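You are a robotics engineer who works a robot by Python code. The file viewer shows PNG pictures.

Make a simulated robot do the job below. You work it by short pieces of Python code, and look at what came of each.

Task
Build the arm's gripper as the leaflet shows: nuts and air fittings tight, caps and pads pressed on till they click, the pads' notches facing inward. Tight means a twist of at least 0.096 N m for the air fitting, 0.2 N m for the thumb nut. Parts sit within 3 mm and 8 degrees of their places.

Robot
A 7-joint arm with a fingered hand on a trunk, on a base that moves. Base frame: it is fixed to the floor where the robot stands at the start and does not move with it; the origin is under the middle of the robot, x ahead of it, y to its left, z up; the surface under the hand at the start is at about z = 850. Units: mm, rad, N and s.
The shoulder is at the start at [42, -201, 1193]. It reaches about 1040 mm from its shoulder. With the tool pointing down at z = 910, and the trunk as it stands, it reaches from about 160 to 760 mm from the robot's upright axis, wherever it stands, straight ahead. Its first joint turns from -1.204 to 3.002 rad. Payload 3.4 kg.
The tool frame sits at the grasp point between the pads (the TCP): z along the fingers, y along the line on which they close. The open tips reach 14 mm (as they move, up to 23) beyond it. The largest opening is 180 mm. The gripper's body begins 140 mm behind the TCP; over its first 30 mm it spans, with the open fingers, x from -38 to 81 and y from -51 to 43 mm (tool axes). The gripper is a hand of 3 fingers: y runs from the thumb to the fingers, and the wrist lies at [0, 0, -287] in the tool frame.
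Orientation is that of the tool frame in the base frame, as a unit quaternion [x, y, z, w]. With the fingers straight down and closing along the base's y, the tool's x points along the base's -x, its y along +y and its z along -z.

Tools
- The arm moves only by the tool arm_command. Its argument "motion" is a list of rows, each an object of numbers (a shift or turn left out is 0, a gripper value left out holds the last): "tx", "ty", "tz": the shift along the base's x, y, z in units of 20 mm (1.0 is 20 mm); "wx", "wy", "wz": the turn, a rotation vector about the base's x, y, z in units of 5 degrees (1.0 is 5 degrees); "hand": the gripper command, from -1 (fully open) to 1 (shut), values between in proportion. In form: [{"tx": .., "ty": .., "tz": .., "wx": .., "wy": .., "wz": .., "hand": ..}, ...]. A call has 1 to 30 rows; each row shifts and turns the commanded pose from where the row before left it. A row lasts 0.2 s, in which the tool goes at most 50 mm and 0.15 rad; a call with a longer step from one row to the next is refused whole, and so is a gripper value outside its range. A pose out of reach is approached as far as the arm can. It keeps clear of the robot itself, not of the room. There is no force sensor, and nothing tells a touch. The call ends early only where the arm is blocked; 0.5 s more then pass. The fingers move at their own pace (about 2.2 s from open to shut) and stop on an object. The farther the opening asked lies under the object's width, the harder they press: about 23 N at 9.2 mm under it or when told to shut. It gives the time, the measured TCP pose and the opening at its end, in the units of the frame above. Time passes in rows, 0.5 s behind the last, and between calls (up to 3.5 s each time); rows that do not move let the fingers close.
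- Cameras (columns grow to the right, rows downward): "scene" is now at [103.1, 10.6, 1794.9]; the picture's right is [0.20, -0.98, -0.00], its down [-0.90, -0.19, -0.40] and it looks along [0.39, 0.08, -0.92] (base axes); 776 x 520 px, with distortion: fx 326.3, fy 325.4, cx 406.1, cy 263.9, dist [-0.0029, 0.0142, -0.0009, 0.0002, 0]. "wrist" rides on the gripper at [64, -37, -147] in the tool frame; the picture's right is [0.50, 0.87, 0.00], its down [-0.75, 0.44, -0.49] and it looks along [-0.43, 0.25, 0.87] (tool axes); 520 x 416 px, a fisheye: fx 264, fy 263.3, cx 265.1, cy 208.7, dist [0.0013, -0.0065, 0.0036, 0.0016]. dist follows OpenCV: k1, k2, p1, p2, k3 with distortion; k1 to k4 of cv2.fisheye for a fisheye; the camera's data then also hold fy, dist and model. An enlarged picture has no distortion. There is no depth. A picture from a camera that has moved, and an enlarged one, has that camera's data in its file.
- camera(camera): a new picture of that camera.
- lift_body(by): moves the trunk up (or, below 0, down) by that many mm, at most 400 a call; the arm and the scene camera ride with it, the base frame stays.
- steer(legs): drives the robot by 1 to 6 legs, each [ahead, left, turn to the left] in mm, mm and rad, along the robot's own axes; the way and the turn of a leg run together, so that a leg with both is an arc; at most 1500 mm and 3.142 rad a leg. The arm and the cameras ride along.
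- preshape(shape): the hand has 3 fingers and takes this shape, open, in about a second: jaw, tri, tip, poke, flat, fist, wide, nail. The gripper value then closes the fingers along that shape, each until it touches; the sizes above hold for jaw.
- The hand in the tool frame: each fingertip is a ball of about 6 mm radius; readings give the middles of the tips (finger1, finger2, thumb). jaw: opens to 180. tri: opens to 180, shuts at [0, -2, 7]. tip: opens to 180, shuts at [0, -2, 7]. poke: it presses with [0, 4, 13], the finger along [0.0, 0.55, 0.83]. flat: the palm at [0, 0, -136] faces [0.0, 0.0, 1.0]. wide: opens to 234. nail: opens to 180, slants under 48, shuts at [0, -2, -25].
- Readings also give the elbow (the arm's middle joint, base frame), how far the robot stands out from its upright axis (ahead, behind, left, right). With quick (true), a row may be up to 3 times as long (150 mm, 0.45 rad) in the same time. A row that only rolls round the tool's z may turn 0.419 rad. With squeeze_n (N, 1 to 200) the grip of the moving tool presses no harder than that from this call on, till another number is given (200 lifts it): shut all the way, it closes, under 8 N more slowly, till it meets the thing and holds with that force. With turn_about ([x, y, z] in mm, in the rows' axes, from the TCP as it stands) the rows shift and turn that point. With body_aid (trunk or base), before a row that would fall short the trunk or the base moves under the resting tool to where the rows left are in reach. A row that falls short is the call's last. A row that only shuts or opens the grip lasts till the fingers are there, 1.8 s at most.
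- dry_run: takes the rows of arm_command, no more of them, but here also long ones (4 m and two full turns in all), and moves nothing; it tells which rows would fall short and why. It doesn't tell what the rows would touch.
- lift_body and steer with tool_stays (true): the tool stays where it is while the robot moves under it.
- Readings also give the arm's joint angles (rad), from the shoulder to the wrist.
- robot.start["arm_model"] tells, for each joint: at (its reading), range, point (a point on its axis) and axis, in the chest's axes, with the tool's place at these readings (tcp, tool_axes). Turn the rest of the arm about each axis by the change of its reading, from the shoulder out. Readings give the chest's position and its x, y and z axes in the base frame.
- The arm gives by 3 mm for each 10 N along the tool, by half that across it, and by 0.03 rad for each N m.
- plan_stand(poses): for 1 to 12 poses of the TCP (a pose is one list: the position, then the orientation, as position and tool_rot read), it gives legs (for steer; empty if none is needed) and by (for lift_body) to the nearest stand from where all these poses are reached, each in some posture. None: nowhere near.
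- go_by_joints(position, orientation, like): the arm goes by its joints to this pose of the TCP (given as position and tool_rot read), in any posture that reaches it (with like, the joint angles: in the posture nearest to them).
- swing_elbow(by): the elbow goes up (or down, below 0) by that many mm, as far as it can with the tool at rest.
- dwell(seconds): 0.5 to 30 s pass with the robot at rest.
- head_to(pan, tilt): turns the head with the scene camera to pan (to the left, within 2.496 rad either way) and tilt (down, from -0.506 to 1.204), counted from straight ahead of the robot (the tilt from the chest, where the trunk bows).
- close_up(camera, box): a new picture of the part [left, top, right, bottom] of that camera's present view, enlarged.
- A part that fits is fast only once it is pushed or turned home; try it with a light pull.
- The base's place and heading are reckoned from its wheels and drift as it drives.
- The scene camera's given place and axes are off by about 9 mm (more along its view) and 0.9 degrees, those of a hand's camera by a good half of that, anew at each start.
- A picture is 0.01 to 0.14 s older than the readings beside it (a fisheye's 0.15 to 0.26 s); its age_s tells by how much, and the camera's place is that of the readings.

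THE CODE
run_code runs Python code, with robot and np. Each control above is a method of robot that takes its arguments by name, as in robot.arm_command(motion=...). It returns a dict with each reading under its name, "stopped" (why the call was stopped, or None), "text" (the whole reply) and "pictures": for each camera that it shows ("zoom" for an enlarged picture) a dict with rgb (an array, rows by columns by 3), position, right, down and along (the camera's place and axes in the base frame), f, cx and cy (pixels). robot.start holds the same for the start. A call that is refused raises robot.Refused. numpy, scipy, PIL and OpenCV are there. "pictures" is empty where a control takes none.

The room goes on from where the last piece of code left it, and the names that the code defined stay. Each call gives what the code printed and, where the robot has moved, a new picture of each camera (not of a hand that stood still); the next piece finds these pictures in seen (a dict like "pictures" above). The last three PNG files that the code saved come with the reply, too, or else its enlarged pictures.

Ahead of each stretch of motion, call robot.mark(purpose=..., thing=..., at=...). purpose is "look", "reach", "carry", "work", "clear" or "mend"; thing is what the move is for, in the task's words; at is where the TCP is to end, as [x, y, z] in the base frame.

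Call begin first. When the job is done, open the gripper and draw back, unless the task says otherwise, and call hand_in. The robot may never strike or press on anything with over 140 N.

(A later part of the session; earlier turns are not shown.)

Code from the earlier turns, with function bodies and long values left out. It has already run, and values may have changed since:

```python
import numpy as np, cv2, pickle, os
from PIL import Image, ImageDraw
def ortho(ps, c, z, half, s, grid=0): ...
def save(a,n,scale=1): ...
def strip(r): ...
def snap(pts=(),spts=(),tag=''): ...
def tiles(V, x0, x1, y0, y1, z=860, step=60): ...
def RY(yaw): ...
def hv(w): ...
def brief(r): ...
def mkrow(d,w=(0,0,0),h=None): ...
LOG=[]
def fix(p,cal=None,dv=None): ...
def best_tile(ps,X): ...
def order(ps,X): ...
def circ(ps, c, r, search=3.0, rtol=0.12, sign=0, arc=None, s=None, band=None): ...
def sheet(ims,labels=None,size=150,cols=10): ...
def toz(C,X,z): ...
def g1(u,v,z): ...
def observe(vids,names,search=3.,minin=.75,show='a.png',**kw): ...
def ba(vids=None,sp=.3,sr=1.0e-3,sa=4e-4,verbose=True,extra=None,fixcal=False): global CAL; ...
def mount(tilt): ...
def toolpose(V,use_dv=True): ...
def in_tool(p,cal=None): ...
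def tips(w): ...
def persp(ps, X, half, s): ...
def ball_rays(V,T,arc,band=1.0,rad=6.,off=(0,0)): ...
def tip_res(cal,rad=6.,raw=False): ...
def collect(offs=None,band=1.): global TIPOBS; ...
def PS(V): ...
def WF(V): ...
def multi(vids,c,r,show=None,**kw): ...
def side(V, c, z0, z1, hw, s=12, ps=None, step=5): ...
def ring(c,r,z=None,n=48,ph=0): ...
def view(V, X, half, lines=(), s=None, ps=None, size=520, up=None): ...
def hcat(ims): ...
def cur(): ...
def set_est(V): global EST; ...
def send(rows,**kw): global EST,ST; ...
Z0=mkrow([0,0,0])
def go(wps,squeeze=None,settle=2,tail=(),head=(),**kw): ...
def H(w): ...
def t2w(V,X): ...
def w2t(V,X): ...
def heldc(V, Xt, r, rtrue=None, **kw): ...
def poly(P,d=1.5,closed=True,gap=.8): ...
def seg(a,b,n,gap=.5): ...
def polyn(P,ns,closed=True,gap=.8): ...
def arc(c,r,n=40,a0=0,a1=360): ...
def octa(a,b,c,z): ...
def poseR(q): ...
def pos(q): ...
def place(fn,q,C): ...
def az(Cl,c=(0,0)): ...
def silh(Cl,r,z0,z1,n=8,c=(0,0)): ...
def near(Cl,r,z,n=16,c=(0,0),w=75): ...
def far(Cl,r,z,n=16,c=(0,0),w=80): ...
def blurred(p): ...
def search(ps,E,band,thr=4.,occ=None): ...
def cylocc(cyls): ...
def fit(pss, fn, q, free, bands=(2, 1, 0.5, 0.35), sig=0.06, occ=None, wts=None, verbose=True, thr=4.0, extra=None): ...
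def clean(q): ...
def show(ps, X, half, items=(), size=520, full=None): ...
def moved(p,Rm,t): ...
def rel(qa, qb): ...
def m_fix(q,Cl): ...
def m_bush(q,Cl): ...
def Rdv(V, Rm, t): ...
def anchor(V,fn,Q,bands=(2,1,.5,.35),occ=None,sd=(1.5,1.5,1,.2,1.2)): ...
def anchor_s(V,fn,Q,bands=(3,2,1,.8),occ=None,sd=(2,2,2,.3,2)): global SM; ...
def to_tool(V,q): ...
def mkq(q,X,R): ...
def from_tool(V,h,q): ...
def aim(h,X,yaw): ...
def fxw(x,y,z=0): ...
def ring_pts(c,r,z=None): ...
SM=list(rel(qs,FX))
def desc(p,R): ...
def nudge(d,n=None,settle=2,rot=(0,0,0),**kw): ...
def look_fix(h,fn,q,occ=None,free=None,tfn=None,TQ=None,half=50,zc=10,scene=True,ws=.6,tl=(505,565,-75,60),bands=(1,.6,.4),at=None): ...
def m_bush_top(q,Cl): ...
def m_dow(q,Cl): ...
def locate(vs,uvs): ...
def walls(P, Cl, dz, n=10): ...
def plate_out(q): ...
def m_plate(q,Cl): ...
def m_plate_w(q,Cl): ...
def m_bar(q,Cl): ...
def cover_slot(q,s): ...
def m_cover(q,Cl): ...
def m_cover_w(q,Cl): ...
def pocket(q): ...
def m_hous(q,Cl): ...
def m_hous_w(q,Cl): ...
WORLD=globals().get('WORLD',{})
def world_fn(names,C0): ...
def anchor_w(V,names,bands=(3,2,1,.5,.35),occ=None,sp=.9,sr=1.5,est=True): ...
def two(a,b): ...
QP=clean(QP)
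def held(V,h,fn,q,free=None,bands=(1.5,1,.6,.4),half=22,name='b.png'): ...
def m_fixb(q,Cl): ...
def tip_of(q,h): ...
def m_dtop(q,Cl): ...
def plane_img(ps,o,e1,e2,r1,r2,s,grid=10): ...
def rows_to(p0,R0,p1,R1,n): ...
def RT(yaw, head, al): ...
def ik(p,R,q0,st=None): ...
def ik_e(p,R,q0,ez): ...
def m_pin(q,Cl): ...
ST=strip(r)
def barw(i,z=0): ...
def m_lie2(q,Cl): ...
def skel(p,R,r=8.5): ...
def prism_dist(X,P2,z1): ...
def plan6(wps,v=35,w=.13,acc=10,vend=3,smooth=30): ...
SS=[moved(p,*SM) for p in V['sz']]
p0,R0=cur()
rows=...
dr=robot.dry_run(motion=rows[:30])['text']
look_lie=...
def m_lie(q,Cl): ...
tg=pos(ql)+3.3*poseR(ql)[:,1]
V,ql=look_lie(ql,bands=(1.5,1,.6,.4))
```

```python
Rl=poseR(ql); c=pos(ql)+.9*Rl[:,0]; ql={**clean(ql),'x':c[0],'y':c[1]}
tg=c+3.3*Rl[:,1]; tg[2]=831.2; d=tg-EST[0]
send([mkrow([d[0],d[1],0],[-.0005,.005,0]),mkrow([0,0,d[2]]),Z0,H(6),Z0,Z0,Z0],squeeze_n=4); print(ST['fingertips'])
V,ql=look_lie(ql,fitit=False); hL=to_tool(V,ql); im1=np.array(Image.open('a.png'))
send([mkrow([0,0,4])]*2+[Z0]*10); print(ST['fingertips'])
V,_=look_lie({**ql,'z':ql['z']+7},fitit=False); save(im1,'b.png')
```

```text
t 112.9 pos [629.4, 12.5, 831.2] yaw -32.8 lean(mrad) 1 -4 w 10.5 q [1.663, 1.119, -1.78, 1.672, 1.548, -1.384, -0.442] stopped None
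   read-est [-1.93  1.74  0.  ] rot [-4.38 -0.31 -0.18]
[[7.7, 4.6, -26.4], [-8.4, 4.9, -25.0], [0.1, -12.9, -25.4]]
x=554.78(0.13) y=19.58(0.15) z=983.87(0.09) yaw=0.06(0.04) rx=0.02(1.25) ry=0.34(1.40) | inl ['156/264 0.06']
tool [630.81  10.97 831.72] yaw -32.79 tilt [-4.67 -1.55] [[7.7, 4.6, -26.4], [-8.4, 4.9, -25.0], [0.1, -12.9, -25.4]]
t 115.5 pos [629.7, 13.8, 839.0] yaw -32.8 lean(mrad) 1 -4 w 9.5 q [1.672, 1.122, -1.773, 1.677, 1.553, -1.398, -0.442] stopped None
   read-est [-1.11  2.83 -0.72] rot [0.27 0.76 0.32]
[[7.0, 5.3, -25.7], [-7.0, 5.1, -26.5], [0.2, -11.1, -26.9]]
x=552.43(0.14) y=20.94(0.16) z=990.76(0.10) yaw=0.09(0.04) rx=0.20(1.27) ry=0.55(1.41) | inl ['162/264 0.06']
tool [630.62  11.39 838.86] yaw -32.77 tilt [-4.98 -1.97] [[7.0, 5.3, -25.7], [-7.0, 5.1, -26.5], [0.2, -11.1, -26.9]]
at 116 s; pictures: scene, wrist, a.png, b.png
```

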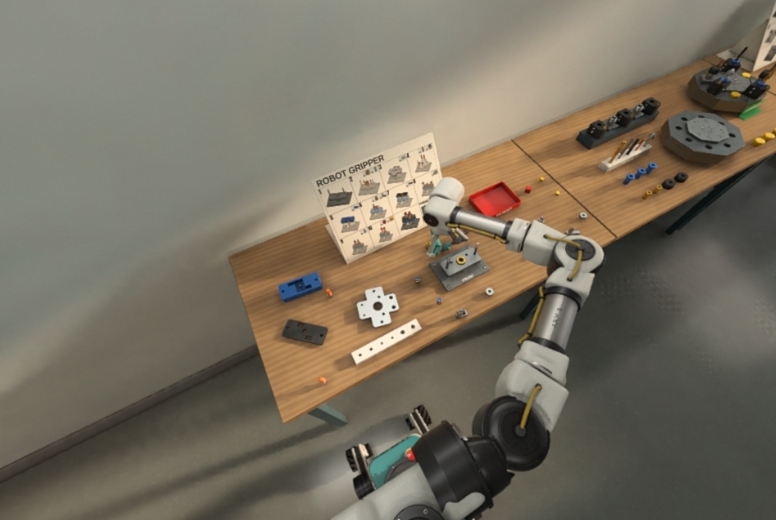

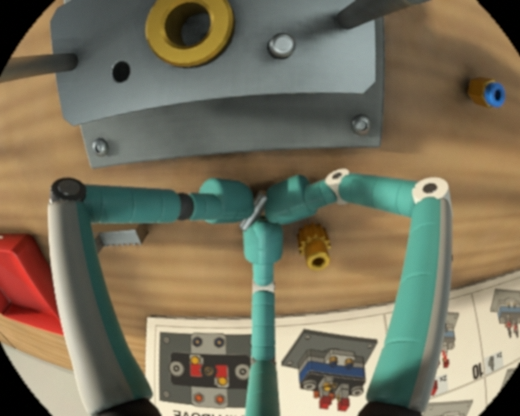

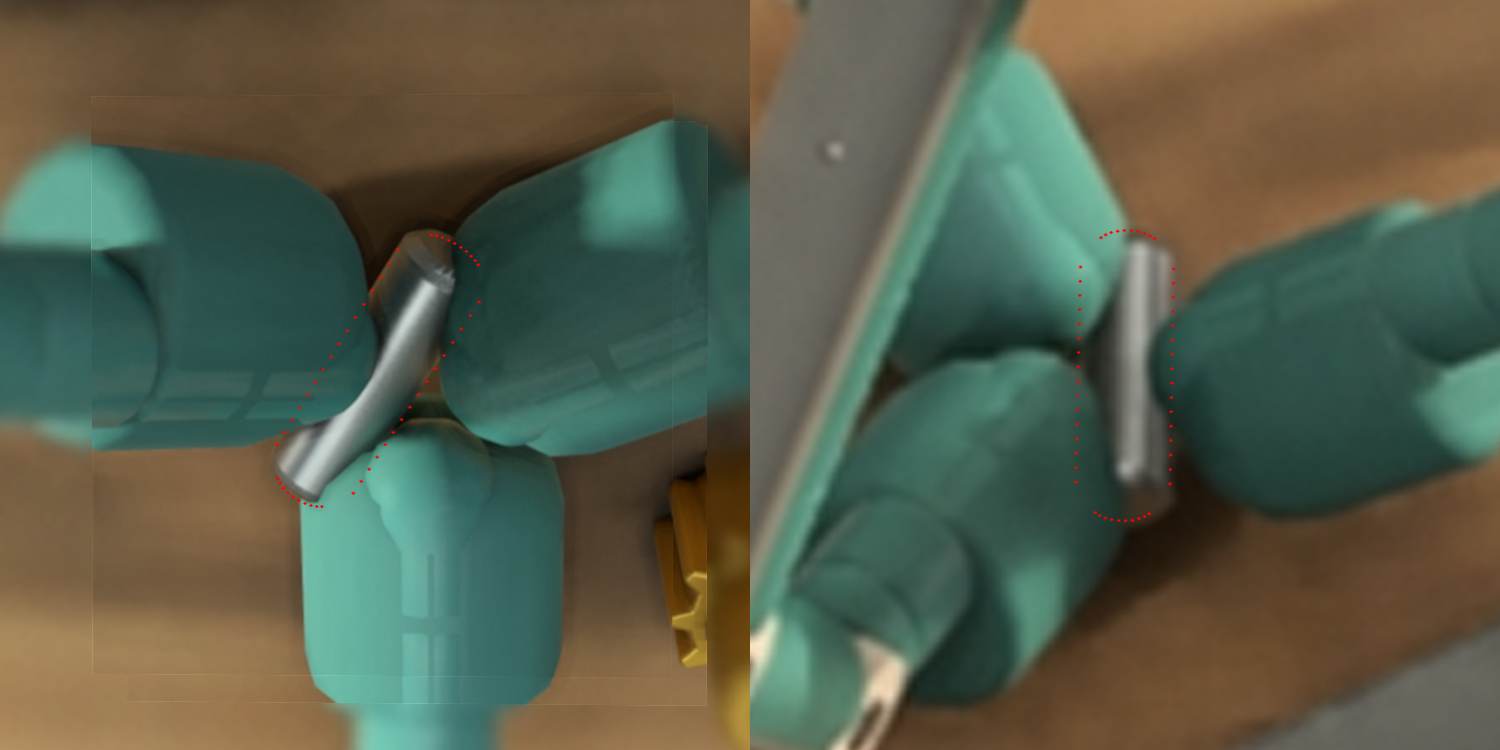

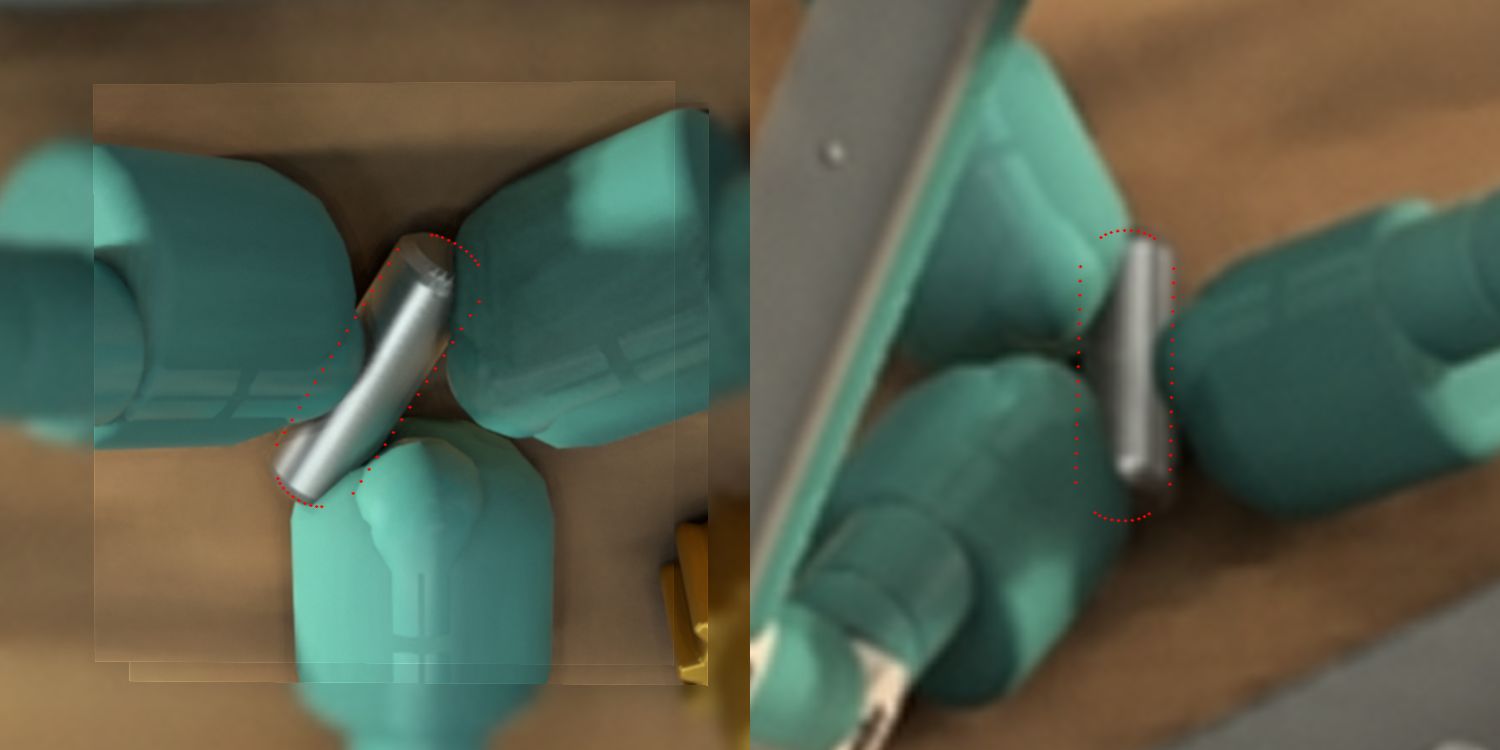

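```python
Va=V
def toolimg(V,c=(0,-2,-23),half=20,size=600):
    return persp([in_tool(V['w'])]+order([in_tool(p) for p in V['wz']],c),np.array(c,float),half,size/2/half)[0]
r=robot.dwell(seconds=2); ST=strip(r); print(ST['fingertips'],ST['width'])
Vb=snap(pts=[EST[0]+[0,0,24]])
a,b=toolimg(Va),toolimg(Vb); save(hcat([a,b,np.clip(np.abs(a.astype(int)-b)*3,0,255).astype(np.uint8)]),'a.png')
```

```text
[[7.0, 5.3, -25.7], [-7.0, 5.1, -26.5], [0.2, -11.1, -26.9]] 9.5
at 118 s; pictures: scene, wrist, a.png
```

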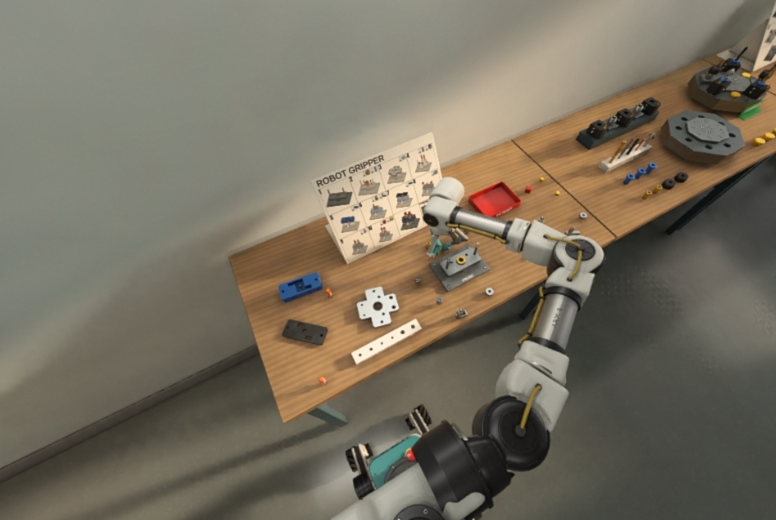

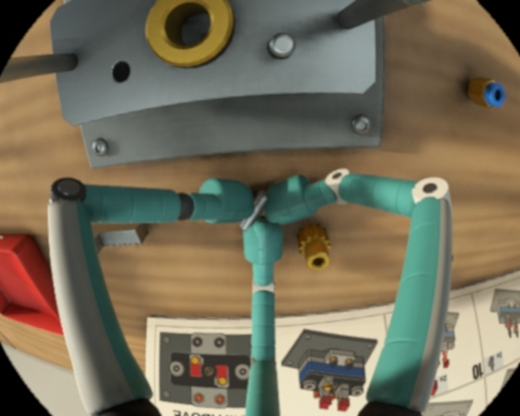

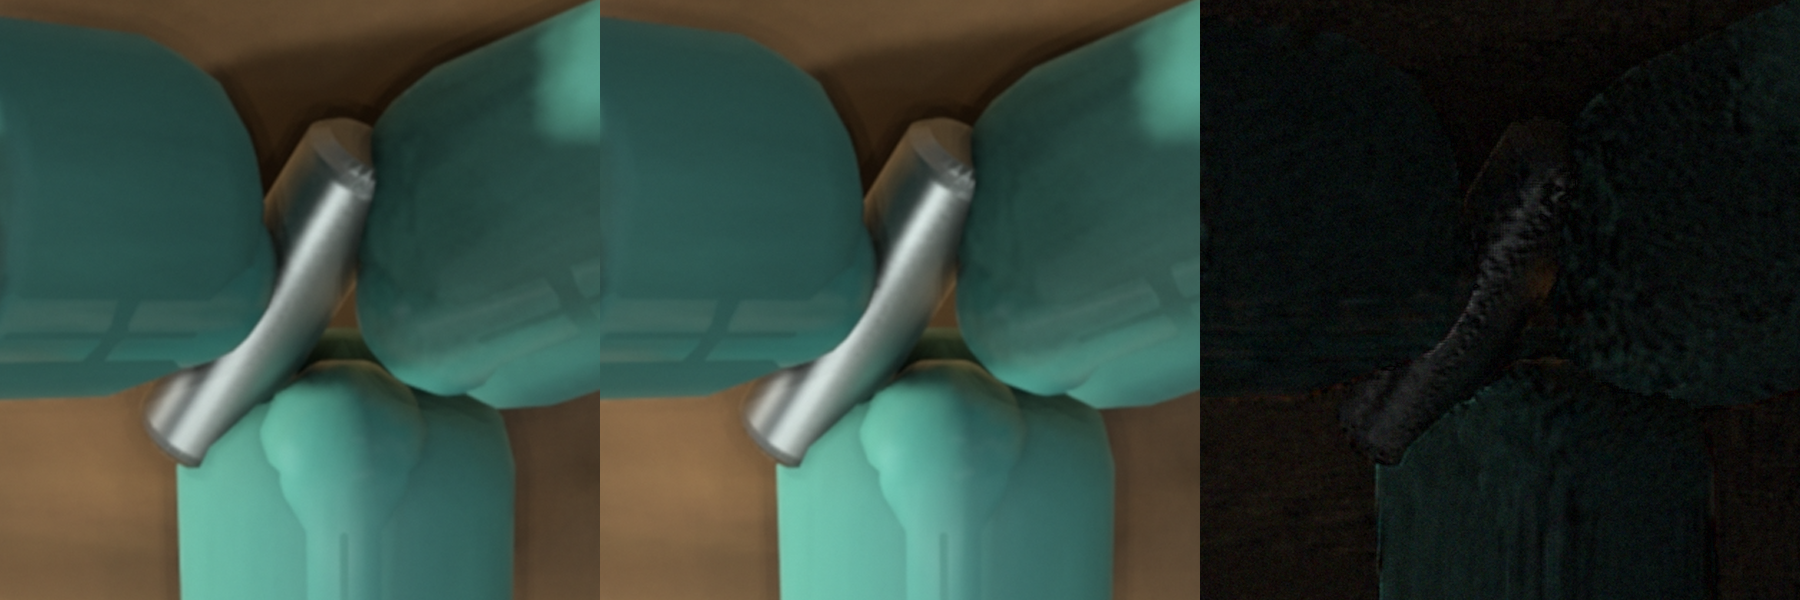

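```python
def pw(x,y,z=0,Q=None): Q=Q or QP; return pos(Q)+poseR(Q)@np.array([x,y,z],float)
hL=(np.array([0.2,-3.2,-22.6]),hL[1]); yw=QP['yaw']+90
tg=aim(hL,pw(0,62,4+5),yw); print(tg)
r=go([EST[0]+[0,0,27],(632,100,866),(615,220,857),tg+[0,0,5],tg],yaw=yw,ywin=(.15,.85),v=18,acc=4,vend=2,rnd=15); print(ST['fingertips'])
V,_=look_lie(dict(zip('xyz',pw(0,62,9)),yaw=yw),fitit=False,names=('plate',),tl=(480,600,240,360))
ql=from_tool(V,hL,ql); ql=fit([PS(V)],m_lie,ql,dict(x=1,y=1,z=.2,yaw=4),bands=(1.2,.6,.4)); print('in plate',(pos(ql)-pos(QP))@poseR(QP),to_tool(V,ql)[0])
save(hcat([show(ps,pos(ql),32,[(m_lie,ql),(m_plate,QP)],750,full=f) for ps,f in ((PS(V),WF(V)),(V['SS'],None))]),'a.png')
```

```text
[596.43 287.2  850.83]
t 122.4 pos [596.0, 287.5, 852.3] yaw -13.0 lean(mrad) -4 0 w 5.9 q [1.702, 0.791, -1.775, 1.99, 1.541, -1.41, -0.143] stopped None
   read-est [-0.43  0.3   1.47] rot [ 0.45  3.97 -1.06]
[[8.2, 4.1, -24.5], [-8.5, 4.8, -25.3], [-0.4, -9.3, -23.8]]
x=526.08(0.19) y=265.97(0.18) z=1004.05(0.10) yaw=0.07(0.04) rx=-0.16(1.20) ry=-0.52(1.25) | inl ['248/432 0.08']
tool [596.76 287.14 851.71] yaw -13.04 tilt [0.25 4.58] [[8.2, 4.1, -24.5], [-8.5, 4.8, -25.3], [-0.4, -9.3, -23.8]]
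x=595.93(0.97) y=284.00(0.35) z=874.31(0.20) yaw=-14.38(1.98) | inl ['2/52 0.03']
in plate [ 0.03 62.43  9.88] [  0.2   -3.26 -22.6 ]
at 122 s; pictures: scene, wrist, a.png
```

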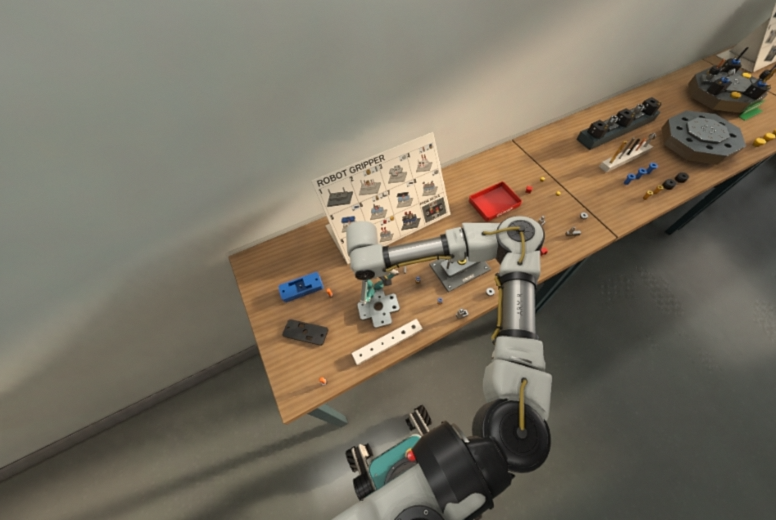

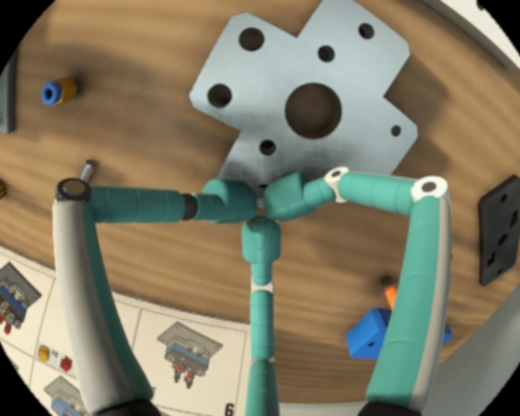

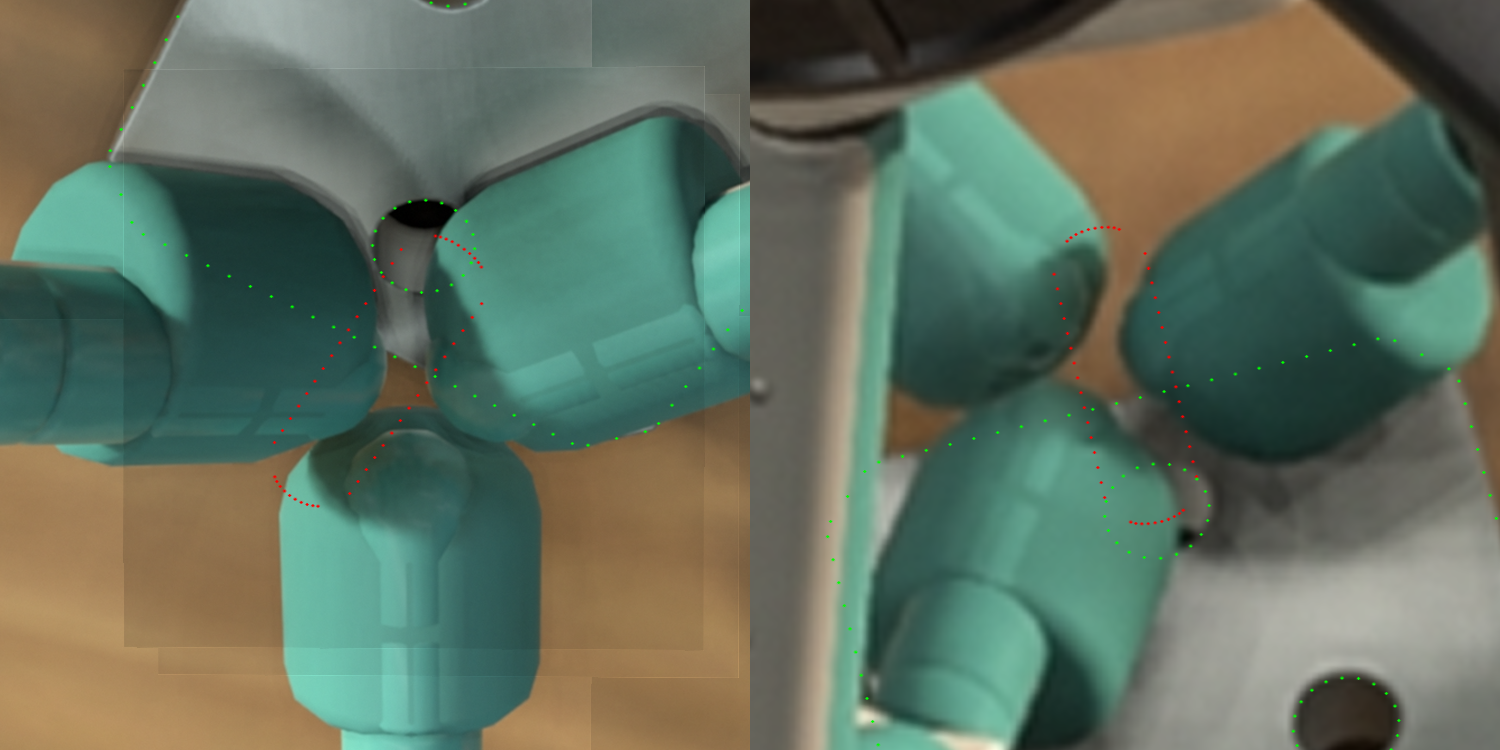

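```python
V2=snap(pts=[(605,165,855),(554,146,865)],spts=[(605,165,855)]); V2['dv']=V['dv'].copy()
SS=[moved(p,*SM) for p in V2['sz']]
save(hcat([ortho([WF(V2)]+PS(V2),(595,165),854.7,65,6,10),ortho(SS,(595,165),854.7,65,6,10)]),'a.png')
for s in LOG[-6:]: print(s['t'],s['width'],s['fingertips'])
```

```text
104.2 0.0 [[4.9, 2.3, -24.4], [-5.0, 1.7, -23.6], [-0.3, -5.9, -24.8]]
109.1 28.3 [[17.9, 10.1, -24.7], [-18.5, 9.4, -25.1], [0.2, -20.4, -25.1]]
110.8 28.3 [[17.9, 10.1, -24.7], [-18.5, 9.4, -25.1], [0.2, -20.4, -25.1]]
112.9 10.5 [[7.7, 4.6, -26.4], [-8.4, 4.9, -25.0], [0.1, -12.9, -25.4]]
115.5 9.5 [[7.0, 5.3, -25.7], [-7.0, 5.1, -26.5], [0.2, -11.1, -26.9]]
122.4 5.9 [[8.2, 4.1, -24.5], [-8.5, 4.8, -25.3], [-0.4, -9.3, -23.8]]
at 122 s; pictures: a.png
```

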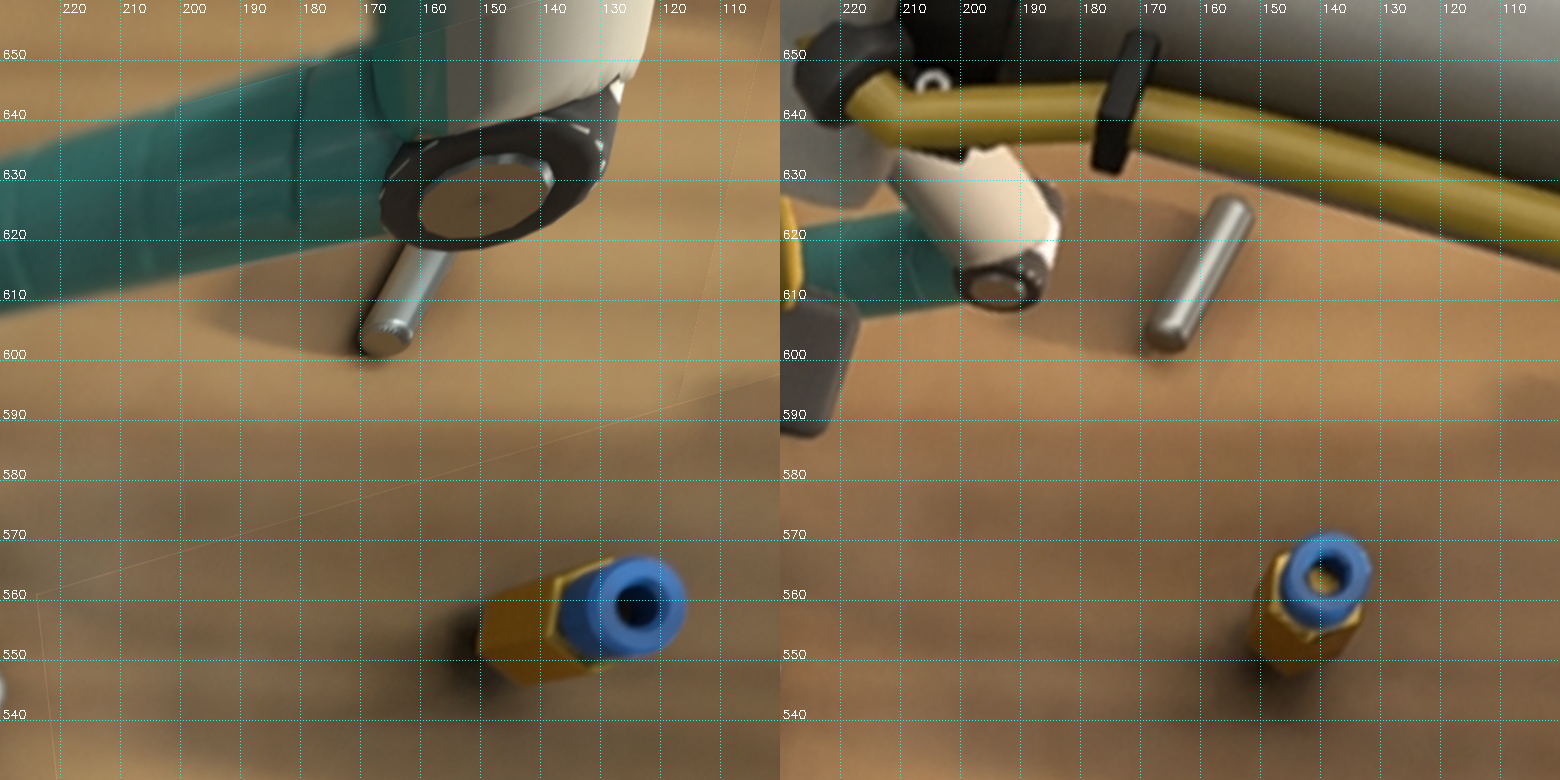

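```python
robot.mark(purpose="mend",thing="dowel pin",at=[615.5,163.4,864])
r=go([EST[0]+[0,0,60],(610,200,965)],yaw=-27,ywin=(.3,1),v=35,settle=0)
r=robot.preshape(shape='jaw'); ST=strip(r)
send([H(28)])
r=go([(615.5,163.4,940),(615.5,163.4,884)],yaw=-27,v=22,acc=8,vend=3); print(ST['fingertips'])
V,ql=look_lie(dict(x=614,y=160.5,z=854.6,yaw=-27),z=854.7,bands=(3,2,1.5,1,.6,.4),names=('plate','fix'),dz=-10,tl=(480,600,235,330))
```

```text
t 124.5 pos [608.8, 199.6, 965.6] yaw -26.7 lean(mrad) 4 1 w 5.9 q [1.85, 0.942, -1.672, 1.943, 1.702, -1.587, -0.106] stopped None
   read-est [-1.2 -0.4  0.6] rot [ 1.01 -4.36  5.05]
t 128.2 pos [608.9, 199.7, 965.5] yaw -26.7 lean(mrad) 4 1 w 28.7 q [1.85, 0.942, -1.674, 1.943, 1.702, -1.588, -0.106] stopped None
   read-est [-1.1 -0.3  0.5] rot [ 1.01 -4.36  5.05]
t 130.4 pos [613.4, 163.6, 883.6] yaw -26.7 lean(mrad) 2 1 w 28.9 q [1.759, 0.997, -1.758, 1.922, 1.593, -1.464, -0.182] stopped None
   read-est [-2.1  0.2 -0.4] rot [ 1.48 -2.41  5.05]
[[16.5, 9.6, 7.2], [-17.6, 9.9, 6.6], [-0.5, -20.8, 6.6]]
x=536.95(0.22) y=162.04(0.13) z=1036.59(0.18) yaw=0.00(0.04) rx=0.77(0.83) ry=0.99(0.88) | inl ['376/696 0.08']
tool [614.29 161.73 884.25] yaw -26.88 tilt [ 2.19 -2.08] [[16.5, 9.6, 7.2], [-17.6, 9.9, 6.6], [-0.5, -20.8, 6.6]]
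x=613.38(0.13) y=160.44(0.06) z=854.68(0.20) yaw=-28.71(0.46) | inl ['38/52 0.09']
at 130 s; pictures: scene, wrist, a.png
```

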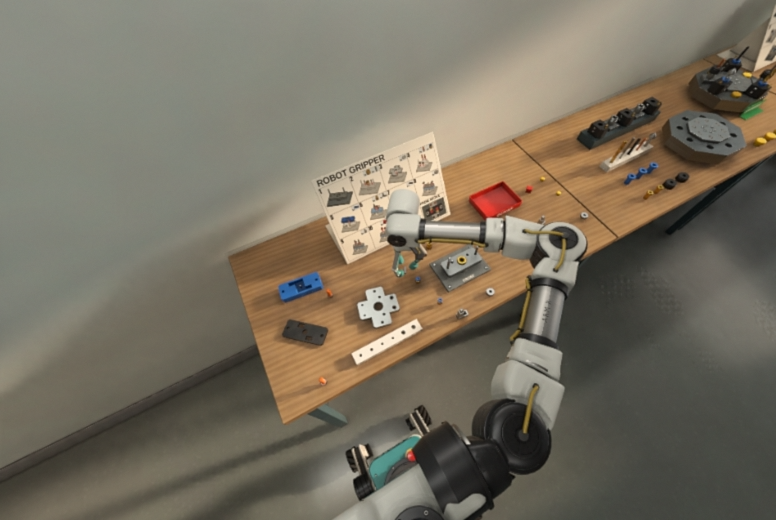

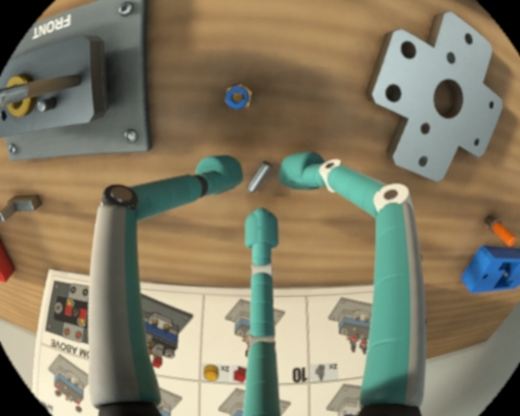

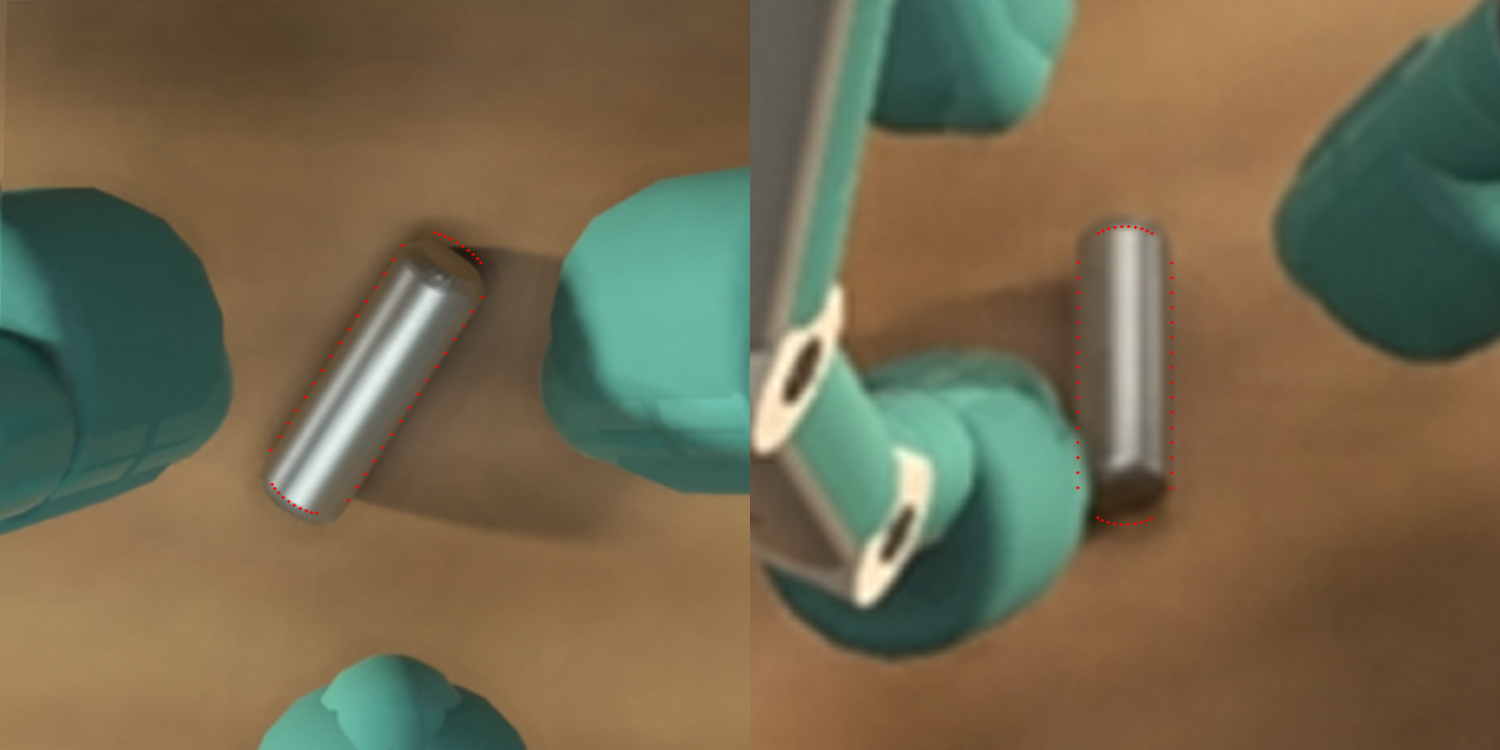

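```python
Rl=poseR(ql); c=pos(ql)+.9*Rl[:,0]; ql={**clean(ql),'x':c[0],'y':c[1]}
tg=c+3.3*Rl[:,1]; tg[2]=865.8
r=go([tg+[0,0,8],tg],yaw=ql['yaw'],v=7,acc=5,vend=2)
KW=dict(z=854.7,names=('plate','fix'),dz=-10,tl=(480,600,235,330))
V,_=look_lie(ql,fitit=False,**KW); d=np.r_[tg[:2],864.4]-EST[0]; print(d)
send([mkrow(d),Z0,H(8),Z0,Z0],squeeze_n=2); print(ST['fingertips'])
r=go([(598,182,864.8)],yaw=-68,v=14,acc=5); print(ST['fingertips'])
hL=(np.array([0,-3.2,9.7]),hL[1])
V,_=look_lie(dict(x=597,y=180,z=854.7,yaw=-68),fitit=False,**KW)
```

```text
t 131.9 pos [615.3, 165.6, 864.3] yaw -28.2 lean(mrad) -3 3 w 28.9 q [1.728, 0.986, -1.765, 1.911, 1.571, -1.438, -0.155] stopped None
   read-est [-0.46  2.7  -1.5 ] rot [2.93 3.38 8.19]
x=537.52(0.21) y=165.33(0.12) z=1018.04(0.17) yaw=0.12(0.04) rx=-0.52(0.83) ry=0.65(0.88) | inl ['379/696 0.08']
tool [615.92 164.5  866.34] yaw -28.26 tilt [3.22 1.52] [[16.5, 9.6, 7.2], [-17.6, 9.9, 6.6], [-0.5, -20.8, 6.6]]
[-0.17 -1.6  -1.94]
t 133.7 pos [616.3, 163.9, 863.8] yaw -28.7 lean(mrad) -6 -0 w 11.4 q [1.724, 0.983, -1.765, 1.904, 1.569, -1.443, -0.15] stopped None
   read-est [ 0.54  1.   -0.6 ] rot [-3.7   4.8  -7.91]
[[8.9, 5.7, 6.7], [-9.2, 5.9, 7.1], [0.3, -10.0, 7.2]]
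t 135.8 pos [597.7, 183.1, 863.8] yaw -68.1 lean(mrad) -7 0 w 11.3 q [1.721, 0.984, -1.773, 1.974, 1.559, -1.435, 0.606] stopped None
   read-est [-0.3  1.1 -1. ] rot [ 0.04  7.21 -2.5 ]
[[8.0, 5.6, 7.5], [-7.6, 6.0, 6.5], [0.3, -10.0, 7.2]]
x=540.68(0.21) y=232.23(0.18) z=1018.69(0.15) yaw=-0.10(0.04) rx=0.49(1.16) ry=-0.25(1.18) | inl ['247/696 0.07']
tool [598.8  182.14 864.08] yaw -67.95 tilt [-1.28  6.08] [[8.0, 5.6, 7.5], [-7.6, 6.0, 6.5], [0.3, -10.0, 7.2]]
at 136 s; pictures: scene, wrist, a.png
```

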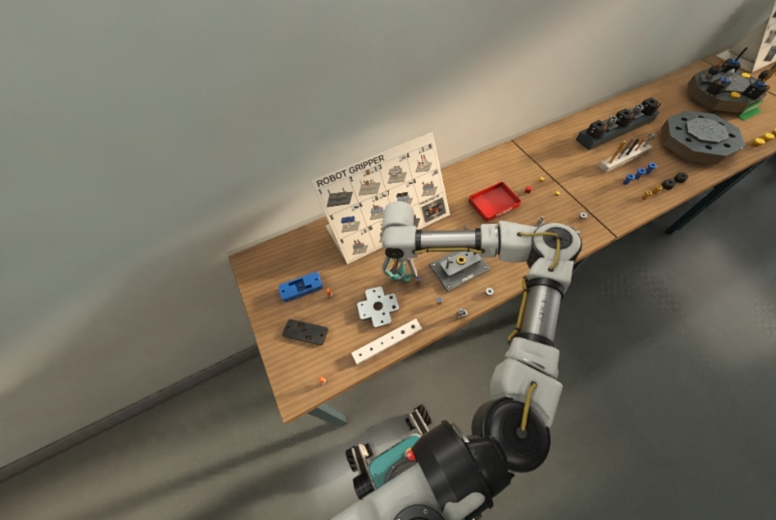

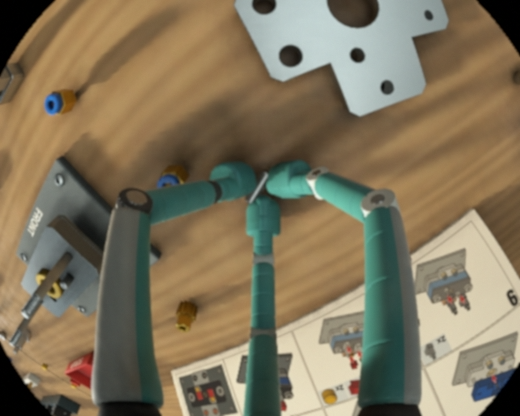

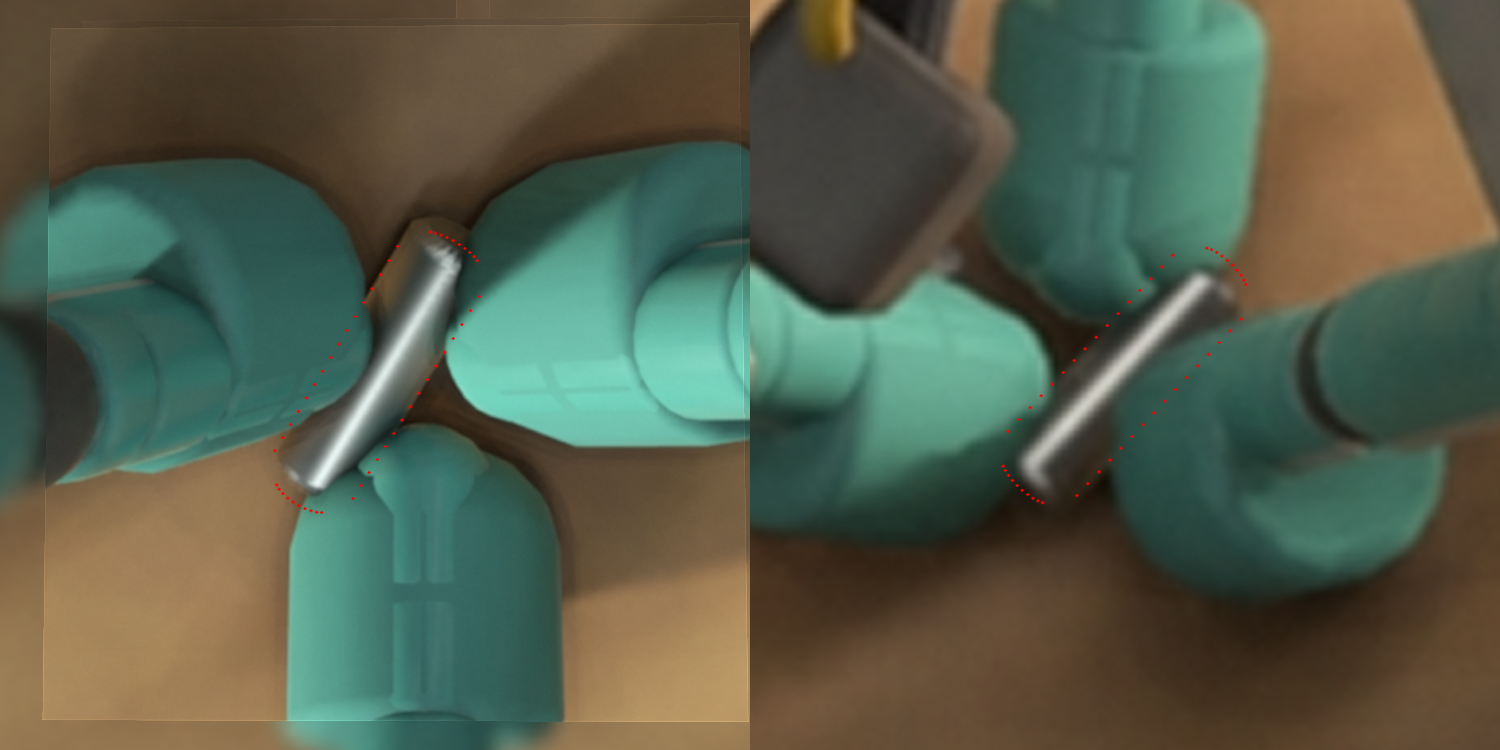

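```python
import inspect
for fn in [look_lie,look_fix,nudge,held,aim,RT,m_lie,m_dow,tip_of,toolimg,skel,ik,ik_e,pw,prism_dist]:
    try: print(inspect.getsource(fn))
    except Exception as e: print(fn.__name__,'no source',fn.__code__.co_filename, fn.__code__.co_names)
print(KW, hL if 'hL' in globals() else None)
print({k:v for k,v in clean(ql).items()})
```

```text
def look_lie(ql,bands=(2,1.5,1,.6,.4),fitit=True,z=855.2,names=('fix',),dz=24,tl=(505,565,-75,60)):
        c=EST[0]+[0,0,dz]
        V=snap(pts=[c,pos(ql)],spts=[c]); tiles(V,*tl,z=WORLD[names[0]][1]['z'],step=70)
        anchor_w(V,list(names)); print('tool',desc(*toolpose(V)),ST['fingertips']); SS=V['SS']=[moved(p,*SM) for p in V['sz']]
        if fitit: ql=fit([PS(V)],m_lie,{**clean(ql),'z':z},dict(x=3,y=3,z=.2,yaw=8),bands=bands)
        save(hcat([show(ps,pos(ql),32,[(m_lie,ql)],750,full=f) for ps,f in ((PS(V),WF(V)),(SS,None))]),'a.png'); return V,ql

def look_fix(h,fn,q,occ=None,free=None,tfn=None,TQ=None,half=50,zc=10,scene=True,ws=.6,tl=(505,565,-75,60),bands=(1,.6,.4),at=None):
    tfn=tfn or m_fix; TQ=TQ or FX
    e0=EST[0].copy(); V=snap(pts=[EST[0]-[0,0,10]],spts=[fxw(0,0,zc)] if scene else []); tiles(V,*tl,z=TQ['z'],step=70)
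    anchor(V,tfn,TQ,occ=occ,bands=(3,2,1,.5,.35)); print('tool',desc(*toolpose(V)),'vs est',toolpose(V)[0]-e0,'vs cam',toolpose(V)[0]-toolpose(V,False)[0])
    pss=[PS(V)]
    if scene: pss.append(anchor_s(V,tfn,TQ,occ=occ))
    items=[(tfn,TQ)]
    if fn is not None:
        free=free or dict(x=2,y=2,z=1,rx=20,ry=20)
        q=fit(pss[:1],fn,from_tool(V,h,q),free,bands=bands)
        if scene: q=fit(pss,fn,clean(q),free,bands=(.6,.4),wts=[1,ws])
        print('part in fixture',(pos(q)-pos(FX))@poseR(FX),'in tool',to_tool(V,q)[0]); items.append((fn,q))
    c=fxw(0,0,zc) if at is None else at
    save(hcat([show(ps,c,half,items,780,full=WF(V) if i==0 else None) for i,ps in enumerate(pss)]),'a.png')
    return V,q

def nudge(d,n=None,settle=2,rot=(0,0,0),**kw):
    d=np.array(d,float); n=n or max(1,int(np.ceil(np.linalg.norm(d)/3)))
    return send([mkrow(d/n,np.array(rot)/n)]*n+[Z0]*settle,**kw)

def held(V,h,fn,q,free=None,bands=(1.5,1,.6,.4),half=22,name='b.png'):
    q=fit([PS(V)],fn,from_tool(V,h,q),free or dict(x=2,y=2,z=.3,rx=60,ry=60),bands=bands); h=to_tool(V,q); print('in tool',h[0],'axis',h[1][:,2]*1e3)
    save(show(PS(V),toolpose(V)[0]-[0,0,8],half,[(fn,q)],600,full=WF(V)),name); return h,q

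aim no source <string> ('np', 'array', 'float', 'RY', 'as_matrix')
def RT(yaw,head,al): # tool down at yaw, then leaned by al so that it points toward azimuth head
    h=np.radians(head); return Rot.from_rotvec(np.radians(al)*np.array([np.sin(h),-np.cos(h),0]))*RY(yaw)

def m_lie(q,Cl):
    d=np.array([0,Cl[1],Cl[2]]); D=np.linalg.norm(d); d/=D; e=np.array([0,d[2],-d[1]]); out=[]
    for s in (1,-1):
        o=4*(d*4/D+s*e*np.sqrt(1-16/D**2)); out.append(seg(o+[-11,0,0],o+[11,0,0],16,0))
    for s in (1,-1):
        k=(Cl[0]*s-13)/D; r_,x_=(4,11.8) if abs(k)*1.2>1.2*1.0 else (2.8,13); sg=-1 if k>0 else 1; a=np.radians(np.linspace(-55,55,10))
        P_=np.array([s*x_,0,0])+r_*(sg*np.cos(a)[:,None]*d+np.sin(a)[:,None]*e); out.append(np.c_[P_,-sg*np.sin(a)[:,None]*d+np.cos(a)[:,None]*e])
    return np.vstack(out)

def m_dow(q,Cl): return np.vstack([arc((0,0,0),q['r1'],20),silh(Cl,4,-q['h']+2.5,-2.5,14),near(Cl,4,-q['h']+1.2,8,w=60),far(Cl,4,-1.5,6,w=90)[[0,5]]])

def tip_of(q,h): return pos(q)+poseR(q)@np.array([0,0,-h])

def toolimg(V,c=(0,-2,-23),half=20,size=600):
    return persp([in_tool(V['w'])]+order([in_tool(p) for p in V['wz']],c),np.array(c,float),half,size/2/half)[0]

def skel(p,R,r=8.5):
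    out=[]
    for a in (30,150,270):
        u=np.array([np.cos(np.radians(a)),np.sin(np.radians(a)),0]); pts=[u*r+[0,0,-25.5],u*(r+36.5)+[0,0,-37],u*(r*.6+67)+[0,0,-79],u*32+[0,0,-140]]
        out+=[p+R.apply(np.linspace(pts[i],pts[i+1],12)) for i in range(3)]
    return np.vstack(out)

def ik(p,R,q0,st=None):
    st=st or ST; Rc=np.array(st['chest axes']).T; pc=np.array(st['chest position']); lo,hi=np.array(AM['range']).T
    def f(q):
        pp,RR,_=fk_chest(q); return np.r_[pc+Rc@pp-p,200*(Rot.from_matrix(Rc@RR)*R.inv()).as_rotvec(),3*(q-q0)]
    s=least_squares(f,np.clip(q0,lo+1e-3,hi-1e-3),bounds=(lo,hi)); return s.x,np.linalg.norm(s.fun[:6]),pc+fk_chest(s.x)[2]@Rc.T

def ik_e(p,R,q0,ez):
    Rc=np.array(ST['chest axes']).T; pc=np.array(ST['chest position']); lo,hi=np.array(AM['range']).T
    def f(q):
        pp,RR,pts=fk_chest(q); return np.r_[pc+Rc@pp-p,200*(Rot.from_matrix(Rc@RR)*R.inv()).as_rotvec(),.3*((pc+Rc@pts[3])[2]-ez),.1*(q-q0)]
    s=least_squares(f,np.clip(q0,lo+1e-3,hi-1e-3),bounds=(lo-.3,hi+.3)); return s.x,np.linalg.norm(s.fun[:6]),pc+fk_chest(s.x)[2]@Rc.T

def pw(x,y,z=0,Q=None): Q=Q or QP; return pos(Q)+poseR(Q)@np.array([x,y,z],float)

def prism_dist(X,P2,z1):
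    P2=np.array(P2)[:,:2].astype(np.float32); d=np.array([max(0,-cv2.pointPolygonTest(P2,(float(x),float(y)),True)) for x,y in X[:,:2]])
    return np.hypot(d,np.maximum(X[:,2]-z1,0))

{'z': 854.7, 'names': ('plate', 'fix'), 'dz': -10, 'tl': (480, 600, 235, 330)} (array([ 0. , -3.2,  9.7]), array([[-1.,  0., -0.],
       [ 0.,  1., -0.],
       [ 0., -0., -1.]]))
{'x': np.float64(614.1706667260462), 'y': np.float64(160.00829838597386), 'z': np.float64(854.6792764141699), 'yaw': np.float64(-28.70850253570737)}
at 136 s; pictures: none, as the robot has not moved
```

```python
s=robot.camera(camera='scene')['pictures']['scene']; w=robot.camera(camera='wrist')['pictures']['wrist']
save(s['rgb'],'a.png',1.5); save(w['rgb'],'b.png',2)
V=snap(pts=[EST[0]+[0,0,-10]]); save(toolimg(V,(0,-3,9),24,700),'c.png')
```

```text
at 136 s; pictures: a.png, b.png, c.png
```

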